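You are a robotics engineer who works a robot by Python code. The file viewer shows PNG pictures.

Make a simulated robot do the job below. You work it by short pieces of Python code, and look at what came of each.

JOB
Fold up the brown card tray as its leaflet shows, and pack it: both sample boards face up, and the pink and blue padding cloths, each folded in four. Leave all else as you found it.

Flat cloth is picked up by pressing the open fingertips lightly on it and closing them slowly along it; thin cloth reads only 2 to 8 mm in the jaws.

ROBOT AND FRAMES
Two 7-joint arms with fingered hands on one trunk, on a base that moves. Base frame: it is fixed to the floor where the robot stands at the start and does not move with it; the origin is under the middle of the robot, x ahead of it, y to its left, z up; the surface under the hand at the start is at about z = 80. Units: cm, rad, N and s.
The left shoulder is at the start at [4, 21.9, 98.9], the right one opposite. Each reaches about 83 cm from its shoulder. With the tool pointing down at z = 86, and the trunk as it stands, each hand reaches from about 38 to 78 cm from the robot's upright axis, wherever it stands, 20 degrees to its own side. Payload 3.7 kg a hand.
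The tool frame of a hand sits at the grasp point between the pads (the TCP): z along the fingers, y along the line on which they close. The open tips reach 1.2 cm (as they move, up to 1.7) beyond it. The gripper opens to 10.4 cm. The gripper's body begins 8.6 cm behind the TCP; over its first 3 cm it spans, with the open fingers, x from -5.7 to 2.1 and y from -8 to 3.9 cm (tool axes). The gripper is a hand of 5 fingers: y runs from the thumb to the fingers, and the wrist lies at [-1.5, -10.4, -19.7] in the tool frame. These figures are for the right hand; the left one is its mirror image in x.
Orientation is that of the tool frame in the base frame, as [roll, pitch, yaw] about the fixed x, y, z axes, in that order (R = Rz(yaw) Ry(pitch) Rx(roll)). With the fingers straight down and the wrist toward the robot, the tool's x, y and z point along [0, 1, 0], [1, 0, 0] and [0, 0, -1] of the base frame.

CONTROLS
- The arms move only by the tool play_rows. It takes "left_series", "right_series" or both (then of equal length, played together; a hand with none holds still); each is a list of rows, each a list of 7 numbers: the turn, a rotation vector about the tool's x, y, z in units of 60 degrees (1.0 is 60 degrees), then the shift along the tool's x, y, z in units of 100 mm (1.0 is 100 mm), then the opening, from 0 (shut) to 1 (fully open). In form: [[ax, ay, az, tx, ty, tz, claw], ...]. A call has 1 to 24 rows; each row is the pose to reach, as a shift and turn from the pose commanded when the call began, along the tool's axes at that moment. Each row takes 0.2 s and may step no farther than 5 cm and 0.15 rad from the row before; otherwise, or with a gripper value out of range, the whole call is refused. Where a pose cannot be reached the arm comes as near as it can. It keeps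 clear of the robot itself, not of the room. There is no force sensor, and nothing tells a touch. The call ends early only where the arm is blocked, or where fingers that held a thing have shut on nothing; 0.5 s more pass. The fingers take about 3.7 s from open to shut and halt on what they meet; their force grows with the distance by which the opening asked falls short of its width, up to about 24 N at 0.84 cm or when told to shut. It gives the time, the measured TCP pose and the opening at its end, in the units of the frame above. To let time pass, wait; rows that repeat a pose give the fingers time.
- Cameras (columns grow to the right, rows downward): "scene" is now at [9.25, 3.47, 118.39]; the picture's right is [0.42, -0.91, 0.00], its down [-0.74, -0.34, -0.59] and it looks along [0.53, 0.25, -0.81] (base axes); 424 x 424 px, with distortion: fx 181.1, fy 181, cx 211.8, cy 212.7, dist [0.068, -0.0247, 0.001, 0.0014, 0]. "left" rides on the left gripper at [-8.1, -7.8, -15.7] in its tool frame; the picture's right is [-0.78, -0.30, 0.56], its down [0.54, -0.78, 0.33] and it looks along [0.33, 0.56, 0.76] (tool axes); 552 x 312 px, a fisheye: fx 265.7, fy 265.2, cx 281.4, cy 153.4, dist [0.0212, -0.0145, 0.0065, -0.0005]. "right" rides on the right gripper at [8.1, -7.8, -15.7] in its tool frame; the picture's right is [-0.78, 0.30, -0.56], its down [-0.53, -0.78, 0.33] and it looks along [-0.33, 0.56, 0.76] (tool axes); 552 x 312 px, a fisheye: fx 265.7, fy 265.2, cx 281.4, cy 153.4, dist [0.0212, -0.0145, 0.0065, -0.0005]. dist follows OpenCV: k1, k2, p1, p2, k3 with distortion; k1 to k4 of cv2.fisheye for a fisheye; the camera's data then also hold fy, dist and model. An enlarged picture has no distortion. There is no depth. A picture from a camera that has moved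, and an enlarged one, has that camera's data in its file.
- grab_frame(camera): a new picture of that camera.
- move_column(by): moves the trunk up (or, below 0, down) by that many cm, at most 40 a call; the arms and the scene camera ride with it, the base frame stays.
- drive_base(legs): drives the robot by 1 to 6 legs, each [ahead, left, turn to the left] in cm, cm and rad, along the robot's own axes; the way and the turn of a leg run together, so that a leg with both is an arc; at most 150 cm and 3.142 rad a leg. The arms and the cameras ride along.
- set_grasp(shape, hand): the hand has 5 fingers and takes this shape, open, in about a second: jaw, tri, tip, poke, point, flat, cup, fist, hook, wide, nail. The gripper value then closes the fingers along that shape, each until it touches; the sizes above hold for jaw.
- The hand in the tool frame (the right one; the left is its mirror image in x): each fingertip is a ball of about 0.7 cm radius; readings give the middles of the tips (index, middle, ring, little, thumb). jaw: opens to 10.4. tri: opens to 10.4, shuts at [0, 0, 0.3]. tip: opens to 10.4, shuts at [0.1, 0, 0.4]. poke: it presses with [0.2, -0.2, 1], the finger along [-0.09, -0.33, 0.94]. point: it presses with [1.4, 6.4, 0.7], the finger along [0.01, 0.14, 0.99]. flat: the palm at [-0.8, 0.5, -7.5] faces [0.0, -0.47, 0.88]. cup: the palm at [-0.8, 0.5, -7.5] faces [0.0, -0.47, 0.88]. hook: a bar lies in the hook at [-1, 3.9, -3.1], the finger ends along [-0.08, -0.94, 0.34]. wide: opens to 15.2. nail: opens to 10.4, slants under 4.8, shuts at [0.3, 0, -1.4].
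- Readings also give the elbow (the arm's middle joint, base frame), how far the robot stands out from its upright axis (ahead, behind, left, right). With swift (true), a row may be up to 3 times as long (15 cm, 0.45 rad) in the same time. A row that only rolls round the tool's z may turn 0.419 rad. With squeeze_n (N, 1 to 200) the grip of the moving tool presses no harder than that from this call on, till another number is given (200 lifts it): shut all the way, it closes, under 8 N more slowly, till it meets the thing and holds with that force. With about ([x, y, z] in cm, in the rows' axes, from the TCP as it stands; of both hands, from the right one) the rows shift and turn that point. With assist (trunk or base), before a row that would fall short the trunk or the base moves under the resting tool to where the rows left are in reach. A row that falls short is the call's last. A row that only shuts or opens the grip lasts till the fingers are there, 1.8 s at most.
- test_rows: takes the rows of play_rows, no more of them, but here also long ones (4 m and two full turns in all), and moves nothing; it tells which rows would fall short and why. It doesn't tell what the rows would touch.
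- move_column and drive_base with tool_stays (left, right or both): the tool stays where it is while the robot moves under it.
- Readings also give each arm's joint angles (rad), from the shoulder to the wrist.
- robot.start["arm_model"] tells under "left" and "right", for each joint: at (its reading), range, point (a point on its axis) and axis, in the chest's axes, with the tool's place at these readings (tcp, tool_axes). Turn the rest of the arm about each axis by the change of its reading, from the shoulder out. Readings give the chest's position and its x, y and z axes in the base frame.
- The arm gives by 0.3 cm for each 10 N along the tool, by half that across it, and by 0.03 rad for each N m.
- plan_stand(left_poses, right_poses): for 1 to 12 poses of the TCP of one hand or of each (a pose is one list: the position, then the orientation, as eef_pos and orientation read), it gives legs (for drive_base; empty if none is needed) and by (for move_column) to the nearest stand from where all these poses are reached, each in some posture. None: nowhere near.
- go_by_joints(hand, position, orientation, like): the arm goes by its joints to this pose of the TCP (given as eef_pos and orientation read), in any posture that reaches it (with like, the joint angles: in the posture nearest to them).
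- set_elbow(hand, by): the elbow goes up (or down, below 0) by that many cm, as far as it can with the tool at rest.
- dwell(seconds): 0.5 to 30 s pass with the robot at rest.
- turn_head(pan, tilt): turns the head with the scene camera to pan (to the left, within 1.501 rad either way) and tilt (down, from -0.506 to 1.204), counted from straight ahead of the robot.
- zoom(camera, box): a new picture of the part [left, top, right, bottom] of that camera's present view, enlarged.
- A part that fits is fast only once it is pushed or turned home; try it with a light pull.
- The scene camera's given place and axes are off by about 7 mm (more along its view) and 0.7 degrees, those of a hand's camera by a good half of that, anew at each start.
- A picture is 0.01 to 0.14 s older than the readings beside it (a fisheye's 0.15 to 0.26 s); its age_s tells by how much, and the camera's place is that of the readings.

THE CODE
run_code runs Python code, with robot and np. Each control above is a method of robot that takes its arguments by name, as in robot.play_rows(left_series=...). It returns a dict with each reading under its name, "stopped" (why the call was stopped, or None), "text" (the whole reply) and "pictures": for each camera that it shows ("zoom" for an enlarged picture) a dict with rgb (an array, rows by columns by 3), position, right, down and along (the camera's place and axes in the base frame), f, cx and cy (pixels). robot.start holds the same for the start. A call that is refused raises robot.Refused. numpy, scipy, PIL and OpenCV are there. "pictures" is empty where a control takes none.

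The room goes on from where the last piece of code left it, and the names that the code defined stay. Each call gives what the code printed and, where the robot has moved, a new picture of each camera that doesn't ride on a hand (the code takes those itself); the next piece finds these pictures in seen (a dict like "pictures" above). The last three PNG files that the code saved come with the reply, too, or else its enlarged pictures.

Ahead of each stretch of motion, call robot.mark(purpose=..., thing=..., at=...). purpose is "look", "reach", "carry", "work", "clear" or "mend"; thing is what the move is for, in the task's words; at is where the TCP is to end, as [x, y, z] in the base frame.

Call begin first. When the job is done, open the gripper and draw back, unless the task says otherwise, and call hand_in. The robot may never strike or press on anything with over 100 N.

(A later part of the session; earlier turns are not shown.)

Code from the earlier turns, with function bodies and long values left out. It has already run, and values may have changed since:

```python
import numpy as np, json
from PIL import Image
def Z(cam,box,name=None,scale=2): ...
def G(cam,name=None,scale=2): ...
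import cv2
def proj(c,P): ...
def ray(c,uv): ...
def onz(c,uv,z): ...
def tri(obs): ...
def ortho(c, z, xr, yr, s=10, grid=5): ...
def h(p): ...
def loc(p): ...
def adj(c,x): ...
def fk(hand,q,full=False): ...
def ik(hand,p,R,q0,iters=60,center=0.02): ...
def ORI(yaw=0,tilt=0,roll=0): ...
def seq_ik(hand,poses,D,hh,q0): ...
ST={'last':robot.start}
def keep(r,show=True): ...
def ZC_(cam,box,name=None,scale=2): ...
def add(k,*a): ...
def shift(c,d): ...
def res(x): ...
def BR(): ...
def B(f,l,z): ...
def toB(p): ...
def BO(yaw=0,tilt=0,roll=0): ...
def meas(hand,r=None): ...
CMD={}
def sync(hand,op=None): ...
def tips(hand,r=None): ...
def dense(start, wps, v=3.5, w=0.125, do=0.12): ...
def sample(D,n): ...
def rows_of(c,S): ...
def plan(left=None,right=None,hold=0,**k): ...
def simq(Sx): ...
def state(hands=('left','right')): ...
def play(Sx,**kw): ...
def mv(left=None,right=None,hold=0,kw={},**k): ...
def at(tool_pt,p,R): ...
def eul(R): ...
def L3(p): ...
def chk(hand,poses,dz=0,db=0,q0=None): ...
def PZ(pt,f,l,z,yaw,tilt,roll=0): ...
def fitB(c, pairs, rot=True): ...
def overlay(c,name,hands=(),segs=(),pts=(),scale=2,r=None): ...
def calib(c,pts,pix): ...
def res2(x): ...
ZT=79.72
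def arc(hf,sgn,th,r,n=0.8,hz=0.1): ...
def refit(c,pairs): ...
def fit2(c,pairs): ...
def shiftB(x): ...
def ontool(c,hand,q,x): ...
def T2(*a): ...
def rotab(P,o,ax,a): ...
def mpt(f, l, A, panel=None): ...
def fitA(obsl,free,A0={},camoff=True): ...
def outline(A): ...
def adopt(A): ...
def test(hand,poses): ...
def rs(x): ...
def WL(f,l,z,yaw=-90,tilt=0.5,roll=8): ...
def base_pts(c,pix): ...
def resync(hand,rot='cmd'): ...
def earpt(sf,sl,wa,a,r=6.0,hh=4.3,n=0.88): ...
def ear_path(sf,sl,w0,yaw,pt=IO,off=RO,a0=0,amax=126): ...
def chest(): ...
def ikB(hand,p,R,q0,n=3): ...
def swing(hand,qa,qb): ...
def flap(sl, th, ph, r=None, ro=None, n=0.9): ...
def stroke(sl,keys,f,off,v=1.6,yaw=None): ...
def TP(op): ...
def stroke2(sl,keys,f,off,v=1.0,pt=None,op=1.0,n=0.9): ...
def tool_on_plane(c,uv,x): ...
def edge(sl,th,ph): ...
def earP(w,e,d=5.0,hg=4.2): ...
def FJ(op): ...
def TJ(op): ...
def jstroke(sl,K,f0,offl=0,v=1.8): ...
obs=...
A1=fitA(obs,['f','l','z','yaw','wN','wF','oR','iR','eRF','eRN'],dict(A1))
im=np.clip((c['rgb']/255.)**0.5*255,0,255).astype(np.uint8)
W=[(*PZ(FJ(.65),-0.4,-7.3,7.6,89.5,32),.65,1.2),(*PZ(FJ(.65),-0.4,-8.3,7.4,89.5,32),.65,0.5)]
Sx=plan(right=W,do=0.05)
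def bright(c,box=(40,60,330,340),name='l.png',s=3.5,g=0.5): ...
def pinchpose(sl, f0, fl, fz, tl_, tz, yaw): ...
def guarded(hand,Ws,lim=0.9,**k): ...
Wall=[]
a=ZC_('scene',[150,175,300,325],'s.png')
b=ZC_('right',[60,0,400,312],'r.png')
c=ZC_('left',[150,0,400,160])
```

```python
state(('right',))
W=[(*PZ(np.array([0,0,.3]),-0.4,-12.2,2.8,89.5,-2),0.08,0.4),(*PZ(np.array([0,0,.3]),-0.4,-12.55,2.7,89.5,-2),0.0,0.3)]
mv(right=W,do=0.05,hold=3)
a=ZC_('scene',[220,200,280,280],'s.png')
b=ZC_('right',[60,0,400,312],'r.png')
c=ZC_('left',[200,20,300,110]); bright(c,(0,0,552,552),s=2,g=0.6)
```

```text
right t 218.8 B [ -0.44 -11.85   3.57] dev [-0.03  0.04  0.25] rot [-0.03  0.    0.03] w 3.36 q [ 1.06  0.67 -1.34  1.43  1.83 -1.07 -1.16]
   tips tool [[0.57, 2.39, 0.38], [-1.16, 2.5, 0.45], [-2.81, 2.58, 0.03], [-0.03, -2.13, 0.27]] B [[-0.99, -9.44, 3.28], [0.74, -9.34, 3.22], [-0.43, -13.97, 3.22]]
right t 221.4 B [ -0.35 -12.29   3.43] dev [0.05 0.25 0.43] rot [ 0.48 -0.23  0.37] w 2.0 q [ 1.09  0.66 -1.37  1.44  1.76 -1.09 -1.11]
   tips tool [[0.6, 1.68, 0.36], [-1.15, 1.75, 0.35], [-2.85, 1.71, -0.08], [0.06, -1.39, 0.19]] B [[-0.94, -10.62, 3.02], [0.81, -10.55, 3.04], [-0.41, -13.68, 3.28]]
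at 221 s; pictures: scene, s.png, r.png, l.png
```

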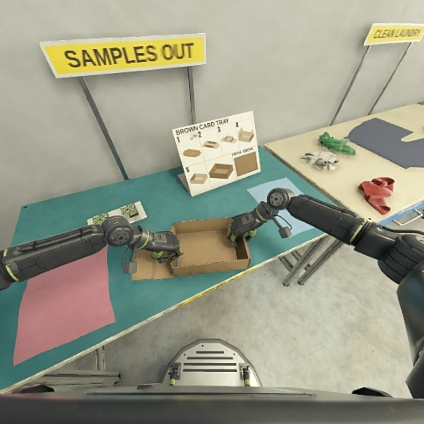

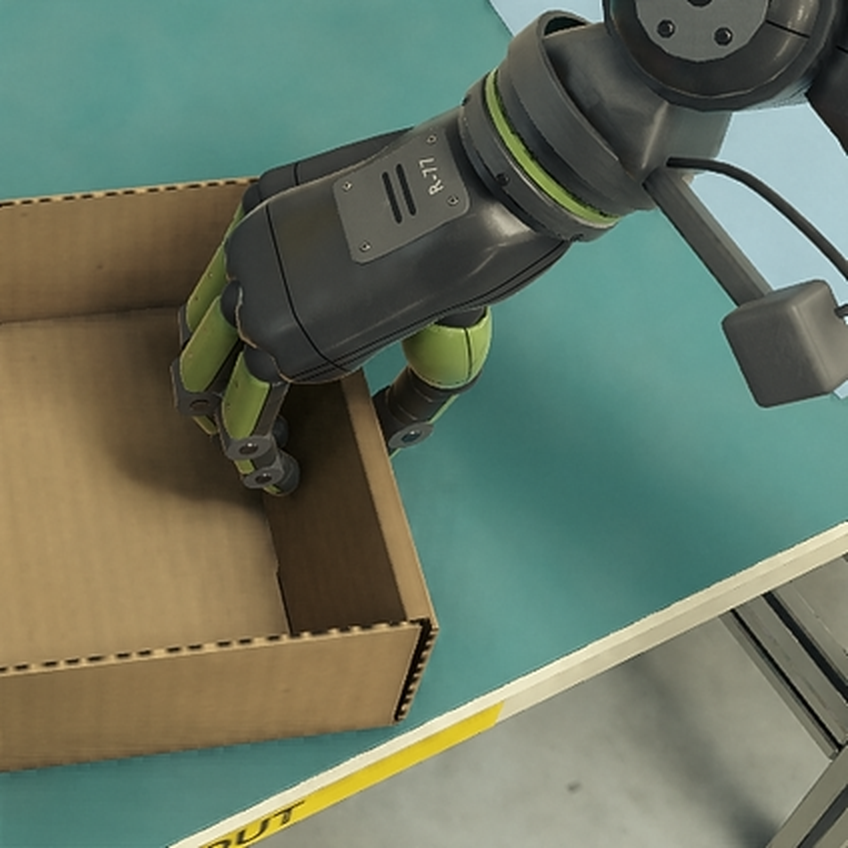

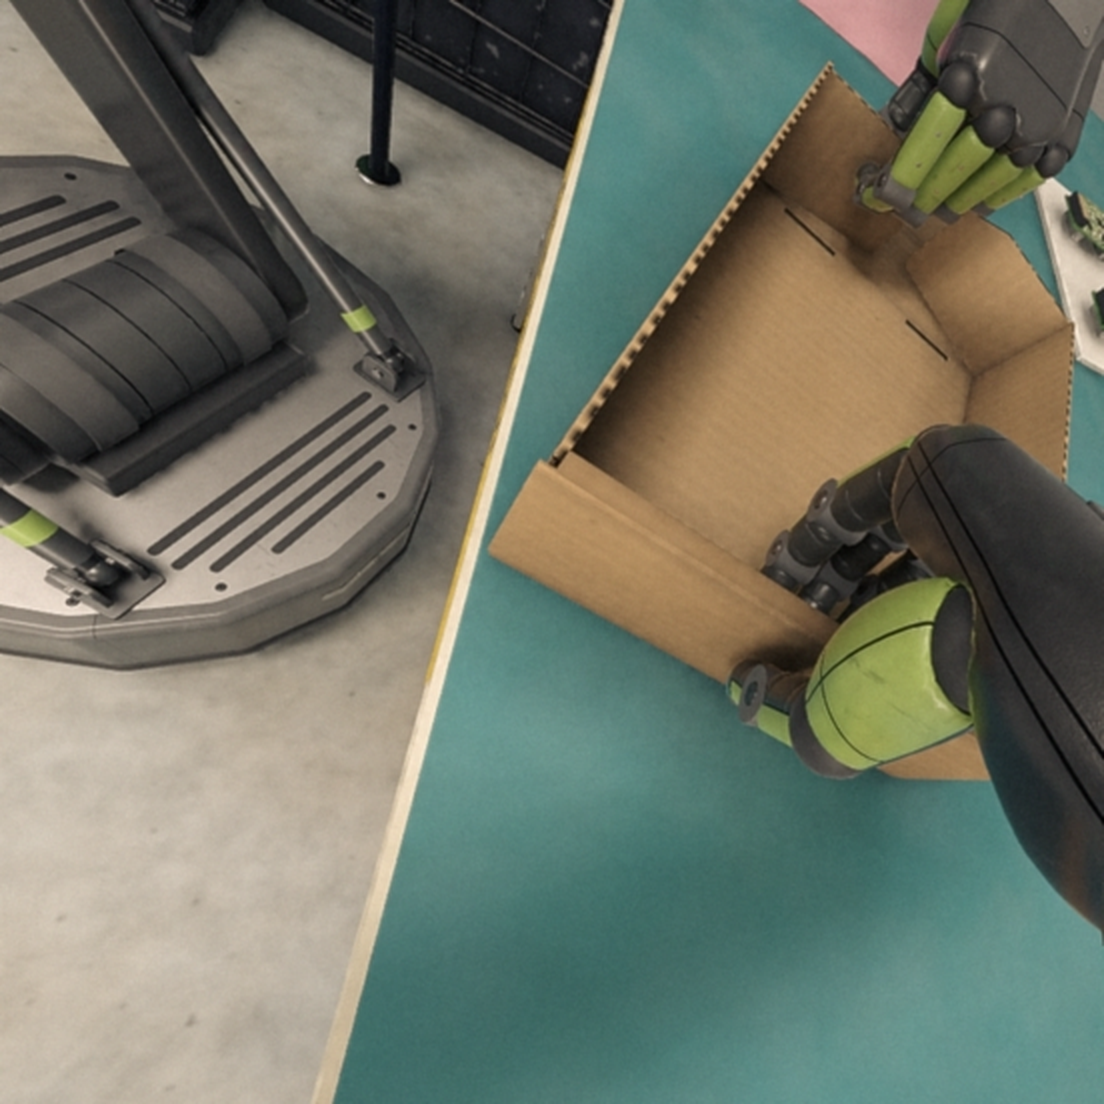

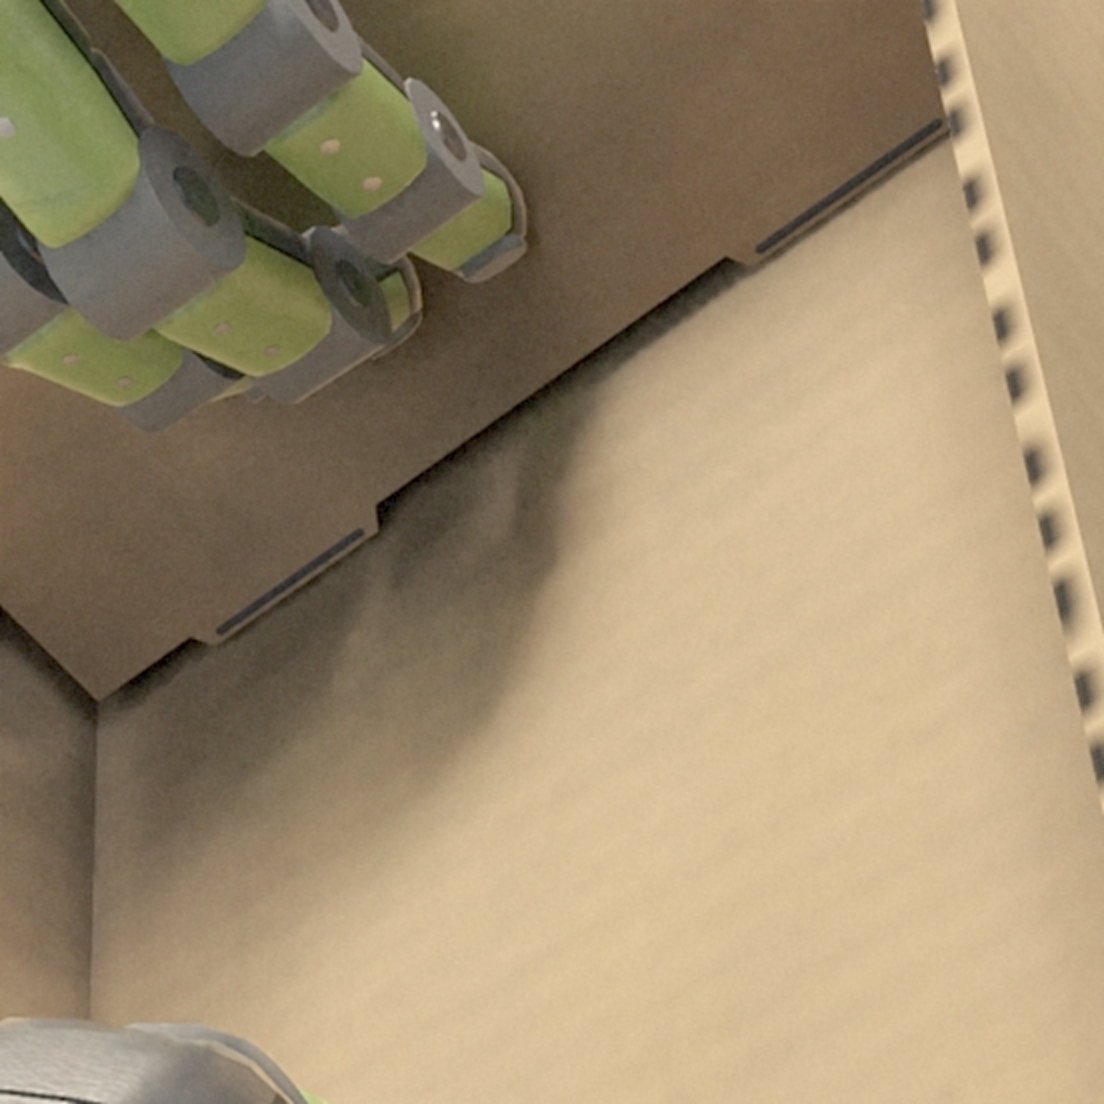

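```python
W=[(*PZ(np.array([0,0,.3]),-0.4,-12.55,3.25,89.5,-2),0.0,0.3)]
mv(right=W,hold=3); state(('left',))
a=ZC_('scene',[220,200,280,280],'s.png')
c=ZC_('left',[200,20,300,110]); bright(c,(0,0,552,552),s=2,g=0.6)
```

```text
right t 222.5 B [ -0.48 -12.39   3.59] dev [-0.08  0.15  0.04] rot [0.31 0.11 0.37] w 2.0 q [ 1.1   0.67 -1.37  1.44  1.76 -1.09 -1.1 ]
   tips tool [[0.6, 1.68, 0.36], [-1.15, 1.75, 0.35], [-2.85, 1.71, -0.08], [0.06, -1.39, 0.19]] B [[-1.08, -10.72, 3.18], [0.67, -10.66, 3.19], [-0.55, -13.79, 3.44]]
left t 222.5 B [-3.79 13.68  2.77] dev [ 0.01 -0.    0.31] rot [ 0.14  0.32 -0.12] w 0.0 q [ 0.95  0.94 -1.38  1.9   1.37 -0.78 -0.39]
   tips tool [[-0.42, 0.13, -1.42], [0.88, -0.06, -5.68], [2.46, -0.44, -6.63], [-0.24, -1.26, -1.54]] B [[-4.16, 13.46, 4.19], [-2.91, 13.91, 8.45], [-4.27, 14.86, 4.32]]
at 223 s; pictures: scene, s.png, l.png
```

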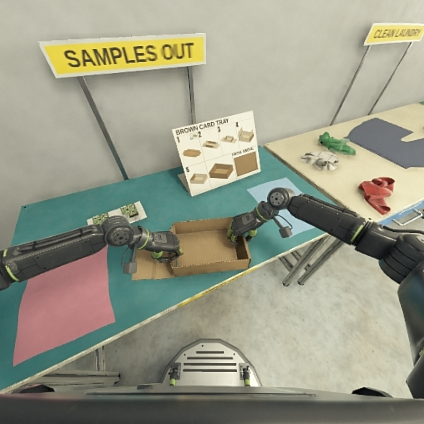

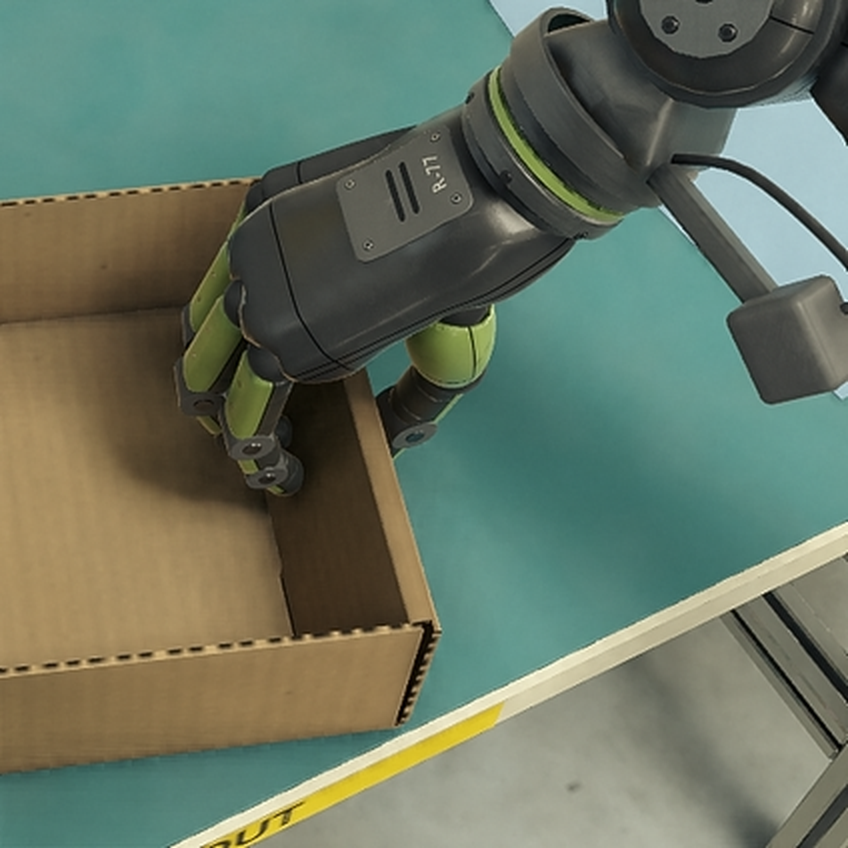

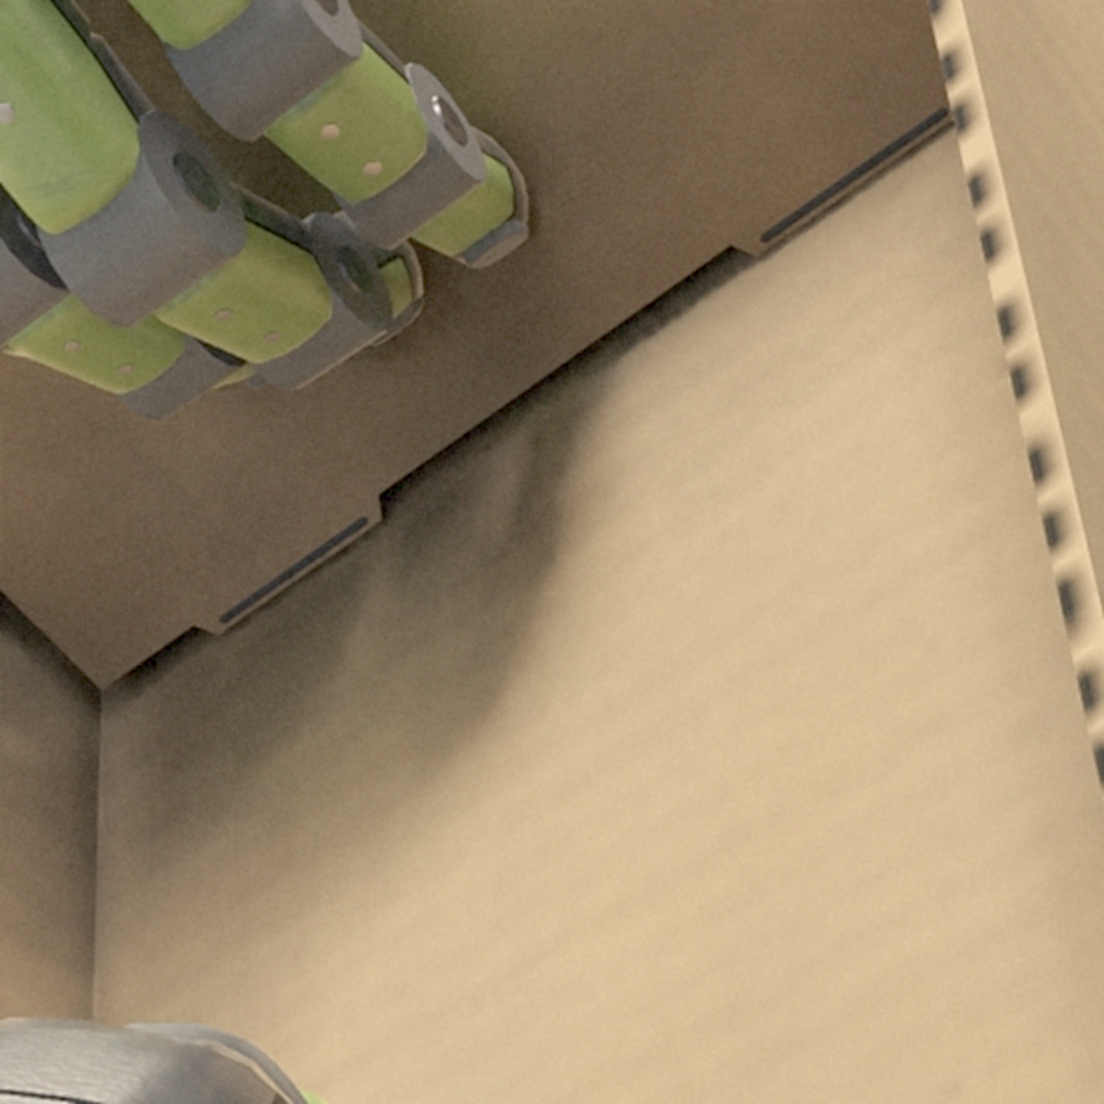

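```python
W=[(*PZ(np.array([0,0,.3]),-0.4,-12.5,3.3,89.5,14),0.0,0.3)]
mv(right=W,w=0.07,hold=3); state(('left',))
a=ZC_('scene',[220,200,280,280],'s.png')
c=ZC_('left',[200,20,300,110]); bright(c,(0,0,552,552),s=2,g=0.6)
```

```text
right t 224.0 B [ -0.43 -12.69   3.64] dev [-0.02 -0.12  0.05] rot [-0.16 -0.06  0.43] w 1.83 q [ 0.97  0.7  -1.24  1.34  2.04 -1.1  -1.41]
   tips tool [[0.54, 1.48, 0.38], [-1.12, 1.56, 0.31], [-2.66, 1.6, -0.12], [0.0, -1.11, 0.11]] B [[-0.96, -11.16, 3.62], [0.7, -11.1, 3.71], [-0.43, -13.74, 3.27]]
left t 224.0 B [-3.78 13.6   2.8 ] dev [ 0.02 -0.09  0.34] rot [ 0.28  0.23 -0.12] w 0.0 q [ 0.95  0.95 -1.38  1.9   1.37 -0.78 -0.39]
   tips tool [[-0.42, 0.13, -1.42], [0.88, -0.06, -5.68], [2.46, -0.44, -6.63], [-0.24, -1.26, -1.54]] B [[-4.16, 13.38, 4.22], [-2.91, 13.81, 8.48], [-4.27, 14.77, 4.35]]
at 224 s; pictures: scene, s.png, l.png
```

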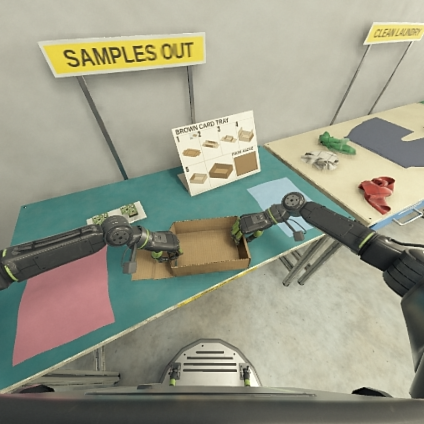

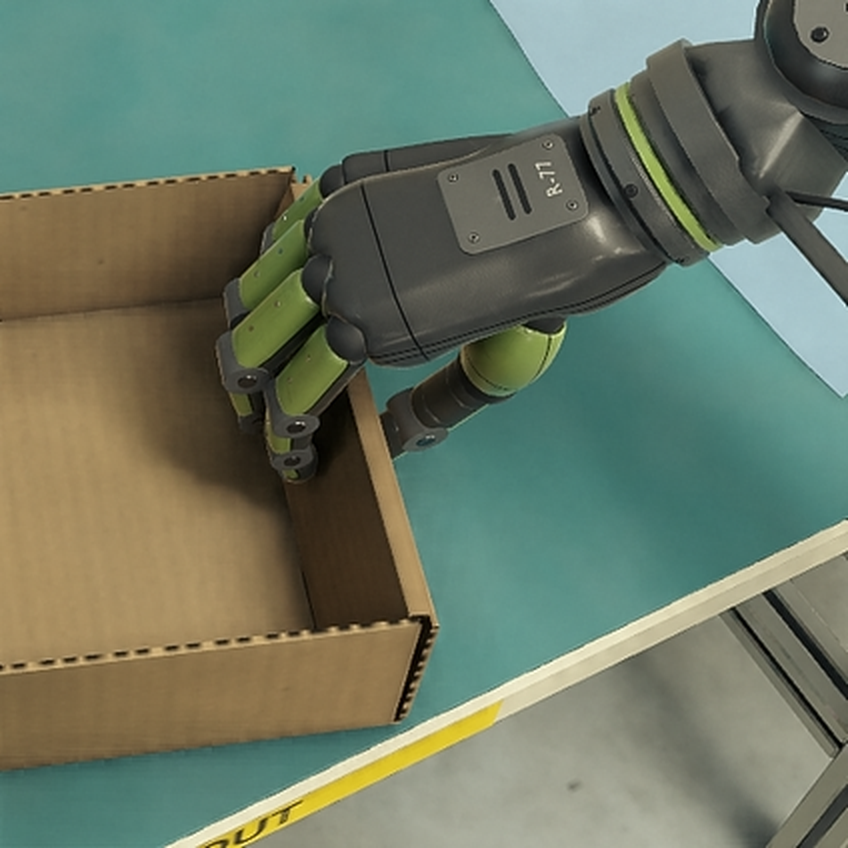

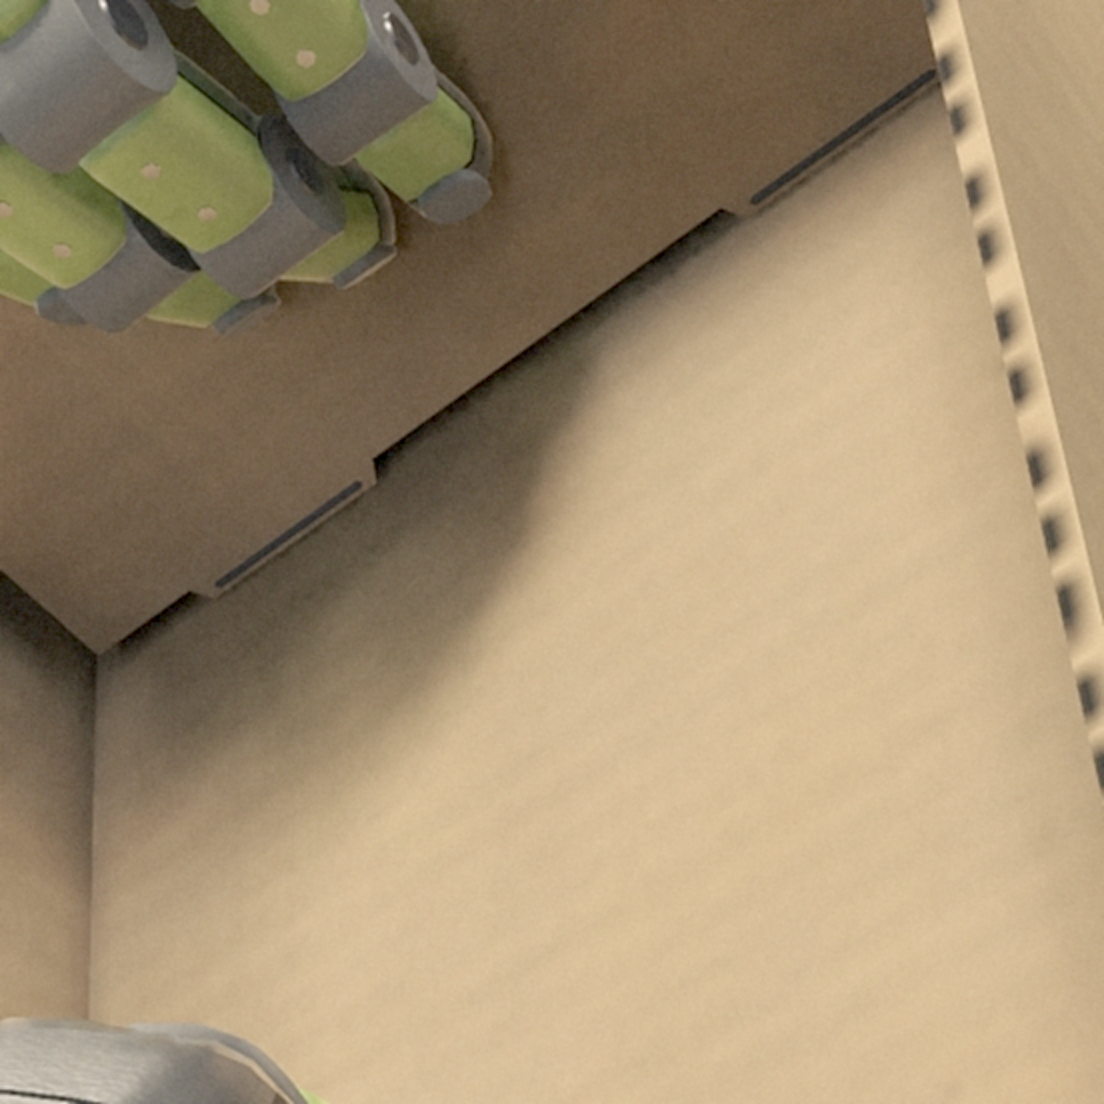

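```python
c2=ZC_('left',[150,0,400,160])
SL_=[onz(c2,h(q),ZT+0.16-0.3) for q in [(521,384),(523,391),(598,336),(600,343),(325,523),(327,531),(399,475),(401,482)]]
print([toB(p).round(2) for p in SL_])
print('tab bottoms',[toB(onz(c,h(q),ZT+0.16-0.3)).round(2) for q in[(212,598),(374,487),(745,216),(938,86)]])
overlay(c,'l.png',(),[],SL_); Image.fromarray(cv2.resize(np.clip((c2['rgb']/255.)**0.6*255,0,255).astype(np.uint8),None,fx=2,fy=2,interpolation=cv2.INTER_CUBIC)).save('r.png')
```

```text
[array([ -2.86, -12.09,  -0.14]), array([ -2.89, -11.67,  -0.14]), array([ -6.09, -11.65,  -0.14]), array([ -6.1 , -11.24,  -0.14]), array([  7.03, -12.48,  -0.14]), array([  6.93, -11.94,  -0.14]), array([  3.02, -12.08,  -0.14]), array([  2.94, -11.62,  -0.14])]
tab bottoms [array([  6.62, -10.76,  -0.14]), array([  3.47, -10.63,  -0.14]), array([ -2.96, -10.66,  -0.14]), array([ -5.9 , -10.48,  -0.14])]
at 224 s; pictures: l.png, r.png
```

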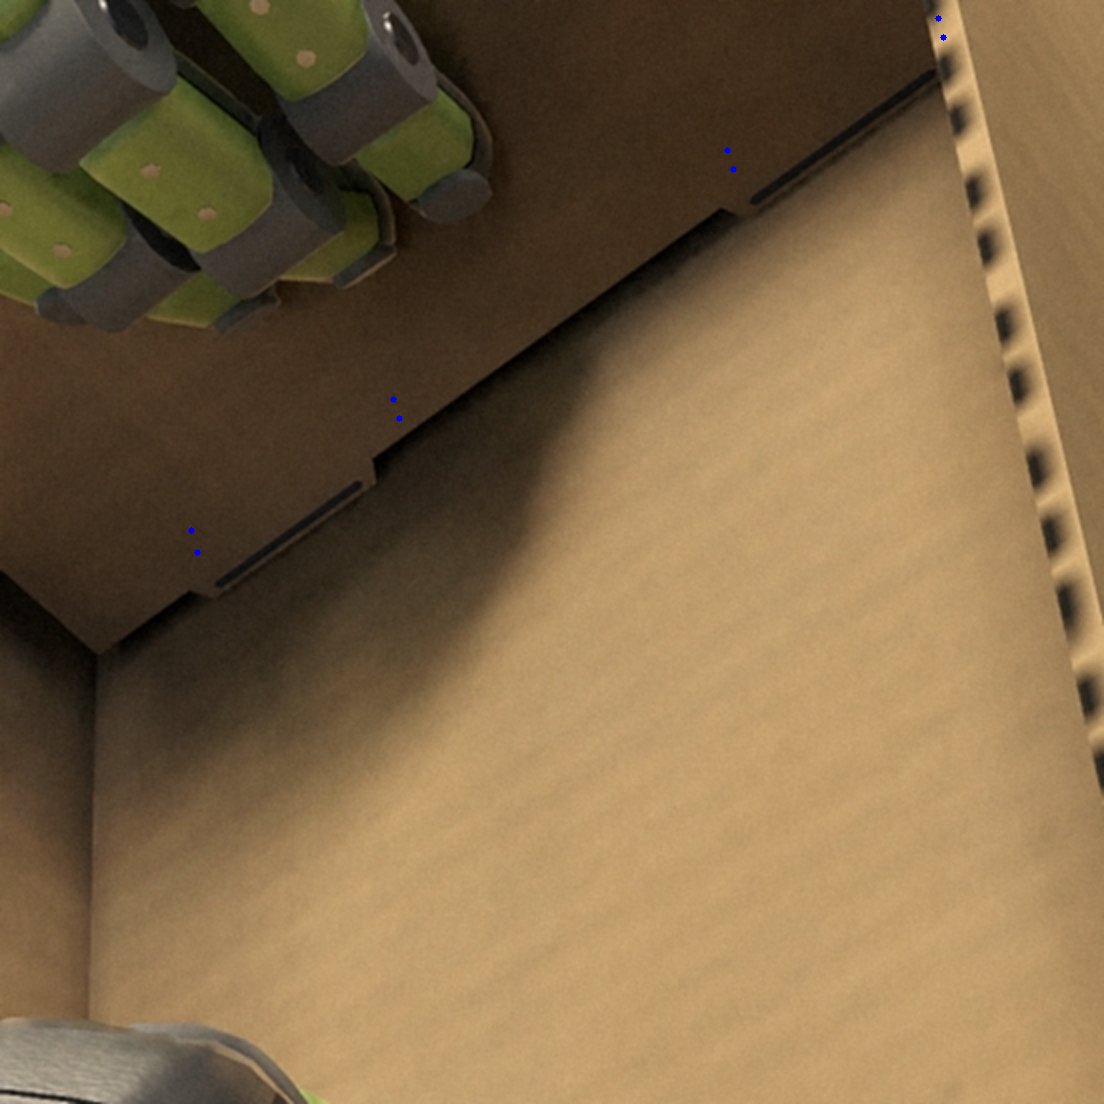

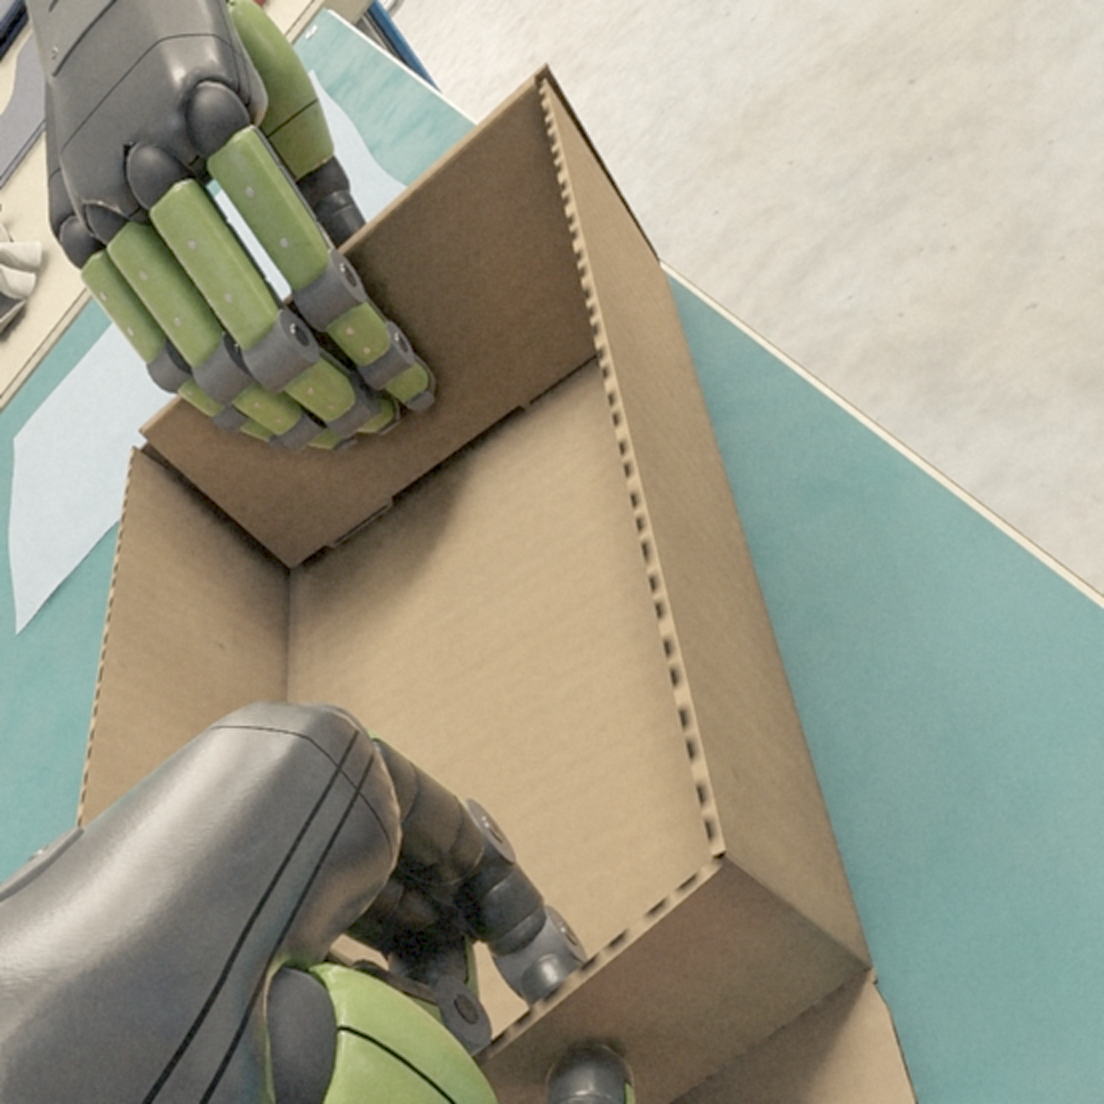

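```python
MP=np.array([0,0,.3])
W1=[(*PZ(MP,-0.4,-12.3,3.1,89.5,-5),0.14,0.5),(*PZ(MP,-0.4,-12.0,1.95,89.5,-24),0.16,0.5)]
W2=[(*PZ(MP,-0.4,-12.45,2.25,89.5,-20),0.0,0.3)]
Sx=plan(right=W1+W2); simq(Sx)
robot.mark(purpose='work',thing='right inner wall, tabs into the slots',at=[float(x) for x in W2[-1][0]])
if guarded('right',[W1],lim=1.3,do=0.055):
    mv(right=W2,do=0.055,hold=3)
a=ZC_('scene',[220,200,280,280],'s.png')
c=ZC_('left',[200,20,300,110]); overlay(dict(c,rgb=np.clip((c['rgb']/255.)**0.6*255,0,255).astype(np.uint8)),'l.png',(),[],SL_)
```

```text
right 8 min margin 0.72 at 5 [ 1.16  0.54 -1.45  1.47  1.44 -1.24 -0.81]
dev [ 0.06 -0.2   0.58] w 2.32 tips [[-0.94, -10.98, 1.91], [0.75, -10.63, 1.93], [-0.48, -13.99, 3.23]]
right t 227.2 B [ -0.37 -12.57   2.81] dev [ 0.03 -0.22  0.28] rot [0.2  0.06 0.26] w 1.74 q [ 1.23  0.55 -1.55  1.48  1.51 -1.18 -0.81]
   tips tool [[0.62, 1.34, 0.23], [-1.15, 1.39, 0.2], [-2.79, 1.17, -0.13], [0.05, -1.23, 0.06]] B [[-0.98, -11.38, 2.14], [0.79, -11.33, 2.15], [-0.42, -13.74, 3.17]]
at 227 s; pictures: scene, s.png, l.png
```

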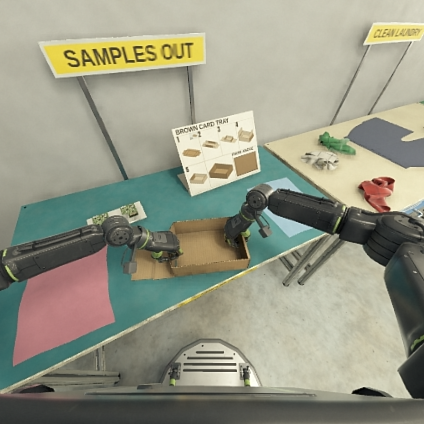

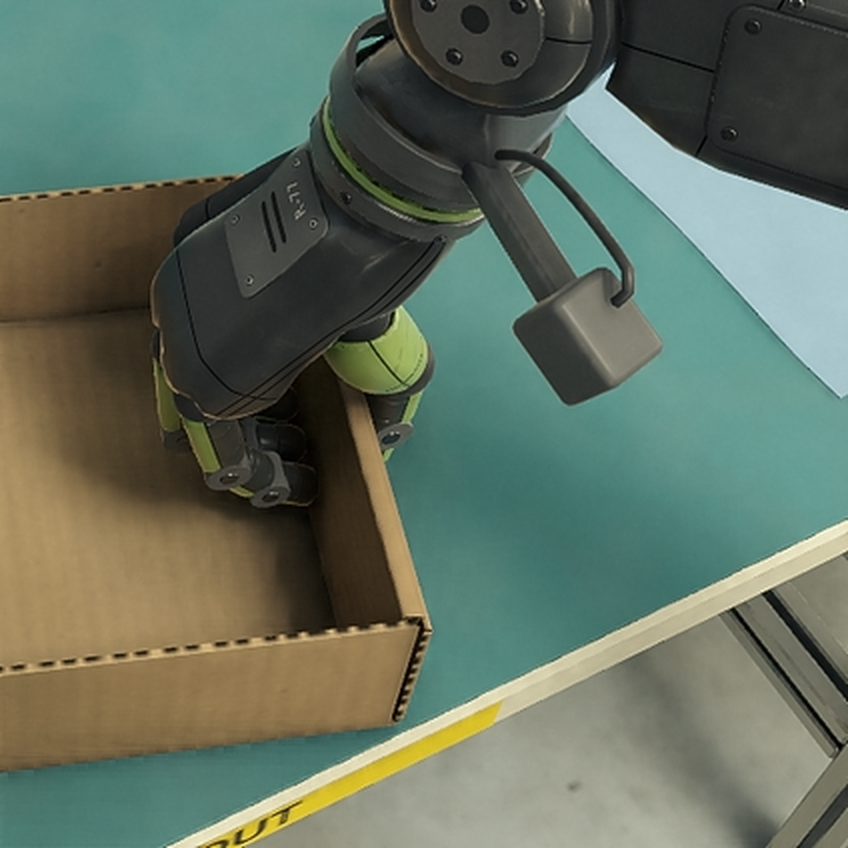

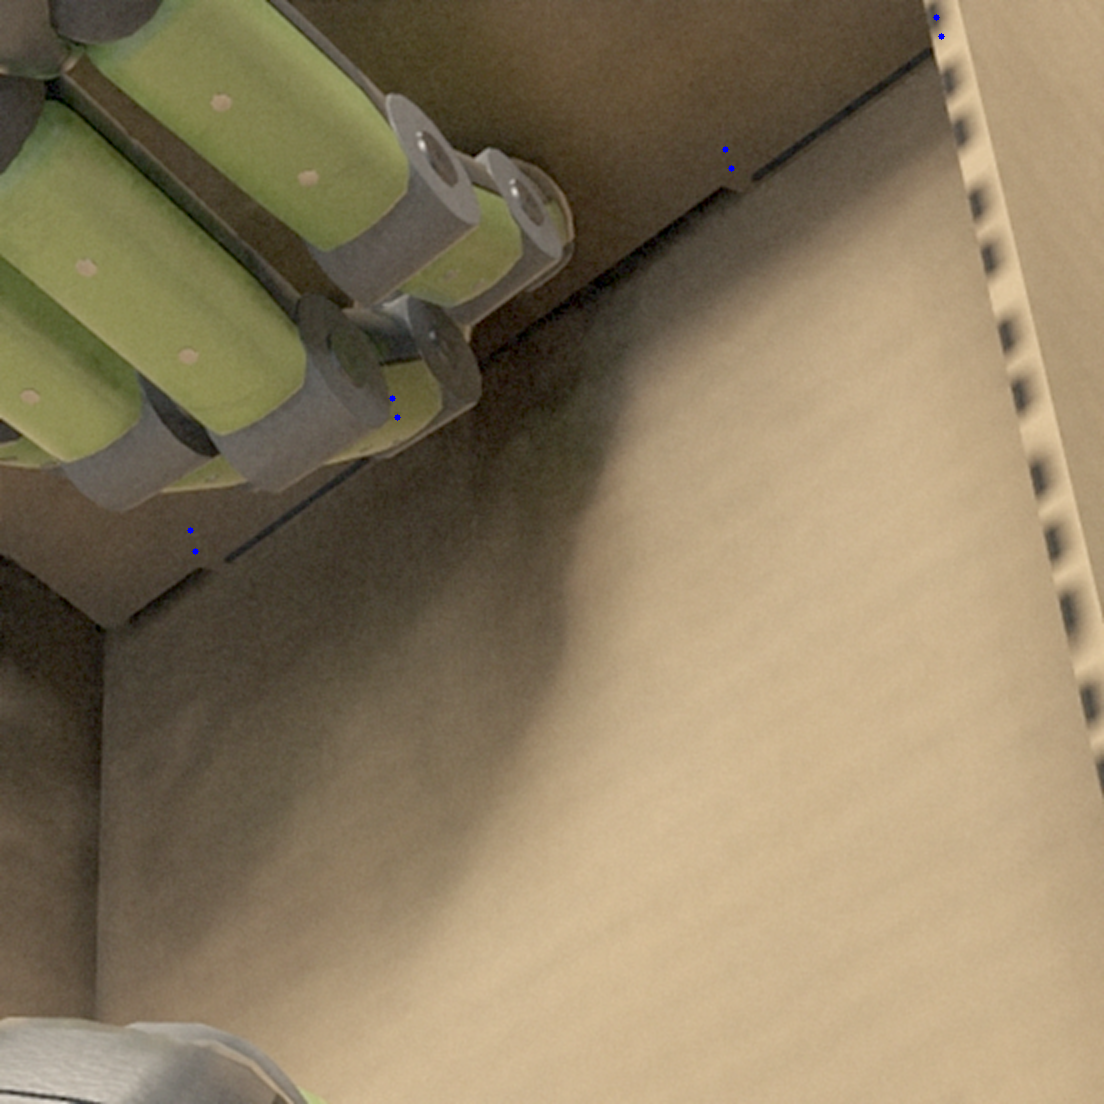

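```python
W=[(*PZ(MP,-0.4,-12.75,2.4,89.5,-4),0.0,0.3)]
mv(right=W,w=0.07,hold=2); state(('left',))
a=ZC_('scene',[220,200,280,280],'s.png')
c=ZC_('left',[200,20,300,110]); overlay(dict(c,rgb=np.clip((c['rgb']/255.)**0.6*255,0,255).astype(np.uint8)),'l.png',(),[],SL_)
```

```text
right t 228.7 B [ -0.39 -12.79   2.83] dev [ 0.01 -0.06  0.13] rot [-0.1   0.17  0.43] w 1.19 q [ 1.11  0.66 -1.41  1.44  1.74 -1.09 -1.08]
   tips tool [[0.58, 1.09, 0.3], [-1.15, 1.22, 0.33], [-2.66, 1.1, -0.1], [-0.01, -0.83, 0.1]] B [[-0.97, -11.73, 2.45], [0.76, -11.6, 2.41], [-0.39, -13.63, 2.79]]
left t 228.7 B [-3.8  13.64  2.82] dev [ 0.01 -0.05  0.36] rot [ 0.28  0.23 -0.12] w 0.0 q [ 0.95  0.95 -1.38  1.9   1.36 -0.78 -0.39]
   tips tool [[-0.42, 0.13, -1.42], [0.88, -0.06, -5.68], [2.46, -0.44, -6.63], [-0.24, -1.26, -1.54]] B [[-4.17, 13.42, 4.24], [-2.92, 13.85, 8.5], [-4.28, 14.81, 4.37]]
at 229 s; pictures: scene, s.png, l.png
```

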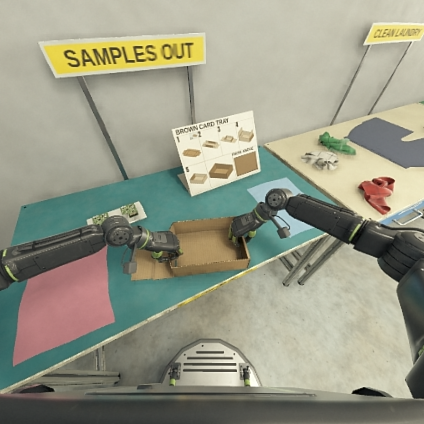

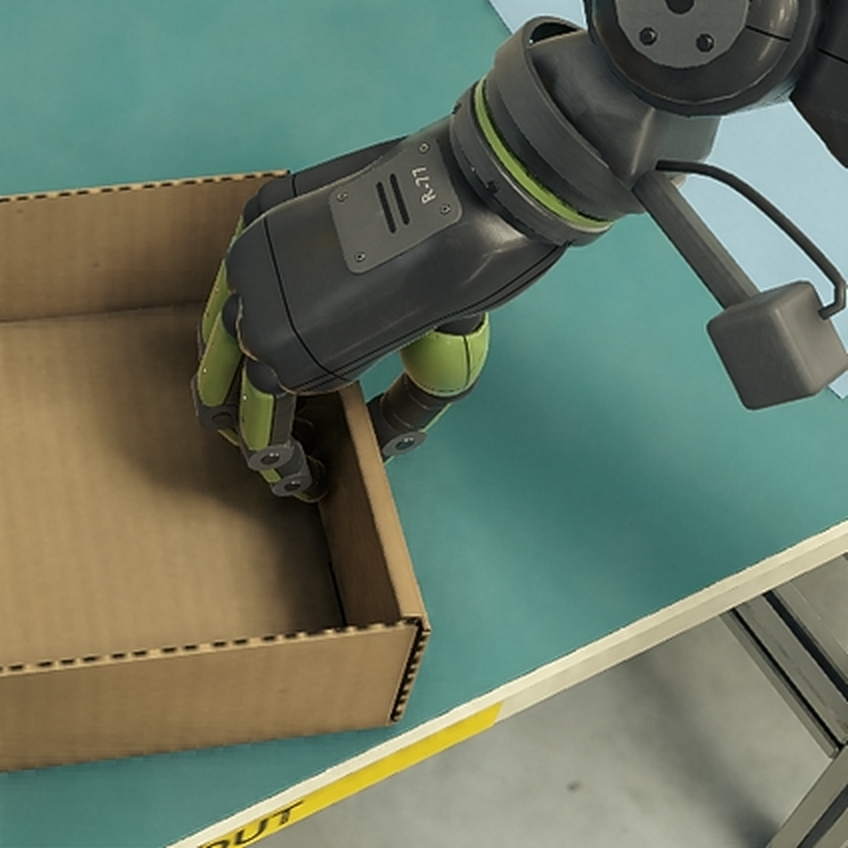

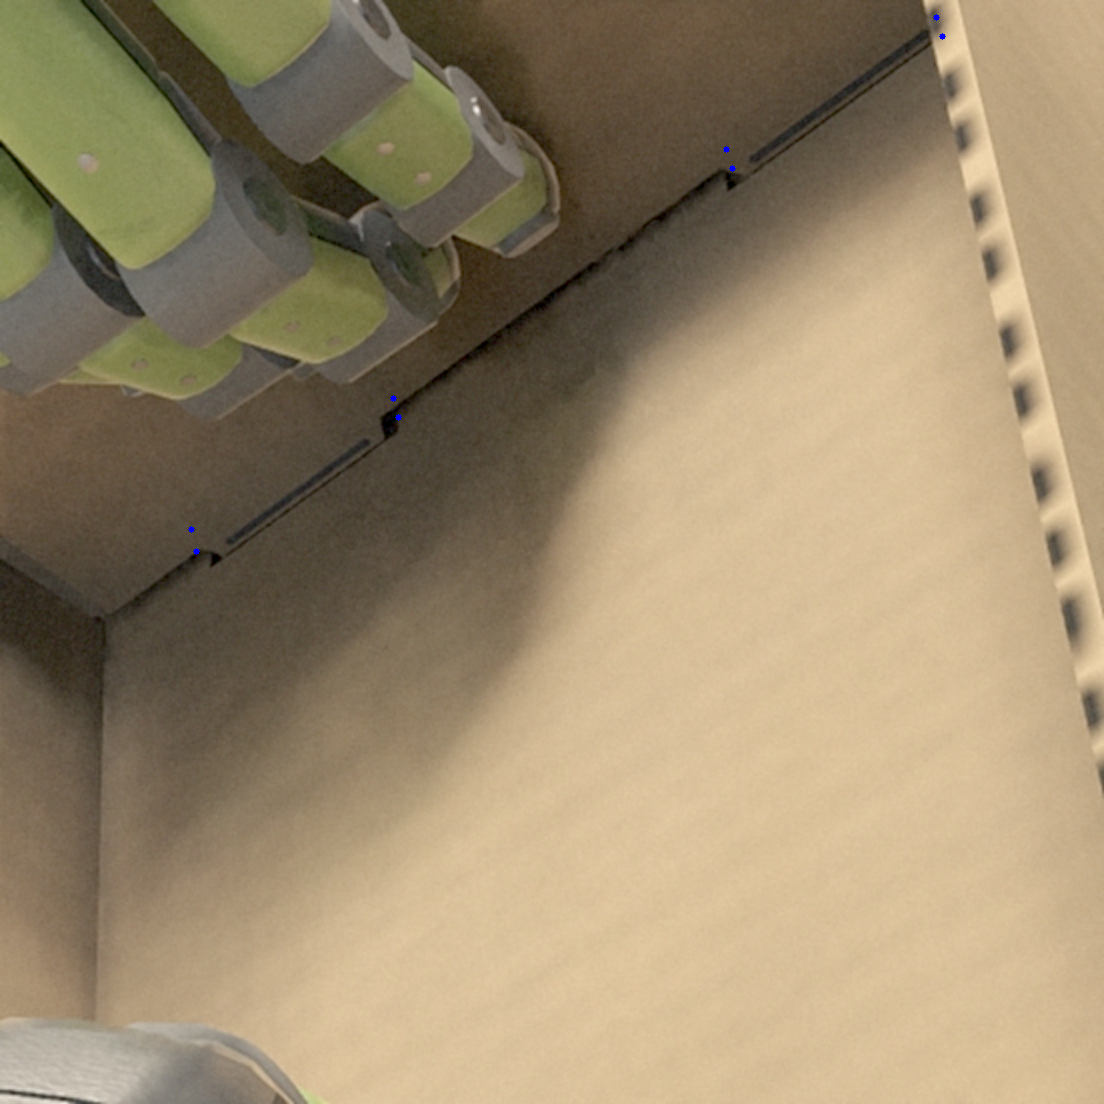

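```python
W=[(*PZ(MP,-0.4,-12.75,1.95,89.5,-17),0.0,0.3)]
r0=ST['last']
mv(right=W,w=0.07,hold=2); state(('left',))
print(ST['last']['text'][:700])
a=ZC_('scene',[220,200,280,280],'s.png')
c=ZC_('left',[200,20,300,110]); bright(c,(0,0,552,552),s=2,g=0.6)
```

```text
right t 230.0 B [ -0.36 -12.63   2.79] dev [0.04 0.04 0.55] rot [ 0.18 -0.12  0.37] w 1.16 q [ 1.22  0.58 -1.53  1.47  1.56 -1.15 -0.86]
   tips tool [[0.58, 1.06, 0.35], [-1.16, 1.04, 0.23], [-2.71, 1.0, -0.14], [0.1, -1.01, 0.24]] B [[-0.94, -11.71, 2.15], [0.8, -11.7, 2.27], [-0.46, -13.66, 2.85]]
left t 230.0 B [-3.78 13.67  2.78] dev [ 0.02 -0.01  0.32] rot [ 0.28  0.23 -0.12] w 0.0 q [ 0.96  0.94 -1.38  1.9   1.37 -0.78 -0.39]
   tips tool [[-0.42, 0.13, -1.42], [0.88, -0.06, -5.68], [2.46, -0.44, -6.63], [-0.24, -1.26, -1.54]] B [[-4.16, 13.45, 4.2], [-2.91, 13.88, 8.46], [-4.27, 14.85, 4.33]]
t: 230.0
left_eef_pos: [34.65, 34.01, 82.5]
left_orientation: [-3.136, 0.003, -0.08]
left_width: 0.0
left_shape: nail
left_fingertips: [[-0.42, 0.13, -1.42], [0.88, -0.06, -5.68], [2.46, -0.44, -6.63], [3.67, -0.63, -7.0], [-0.24, -1.26, -1.54]]
left_joint angles: [0.956, 0.944, -1.382, 1.902, 1.367, -0.784, -0.393]
left_elbow: [29.6, 72.0, 108.4]
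right_eef_pos: [30.48, 7.82, 82.51]
right_orientation: [-2.848, 0.002, 2.852]
right_width: 1.16
right_shape: jaw
right_fingertips: [[0.58, 1.06, 0.35], [-1.16, 1.04, 0.23], [-2.71, 1.0, -0.14], [-4.14, 1.35, -1.25], [0.1, -1.01, 0.24]]
right_joint angles: [1.218, 0.579, -1.532, 1.473, 1.559, -1.145, -0.862]
right_elbow: [4.49, -8.79, 110.3]
right j
at 230 s; pictures: scene, s.png, l.png
```

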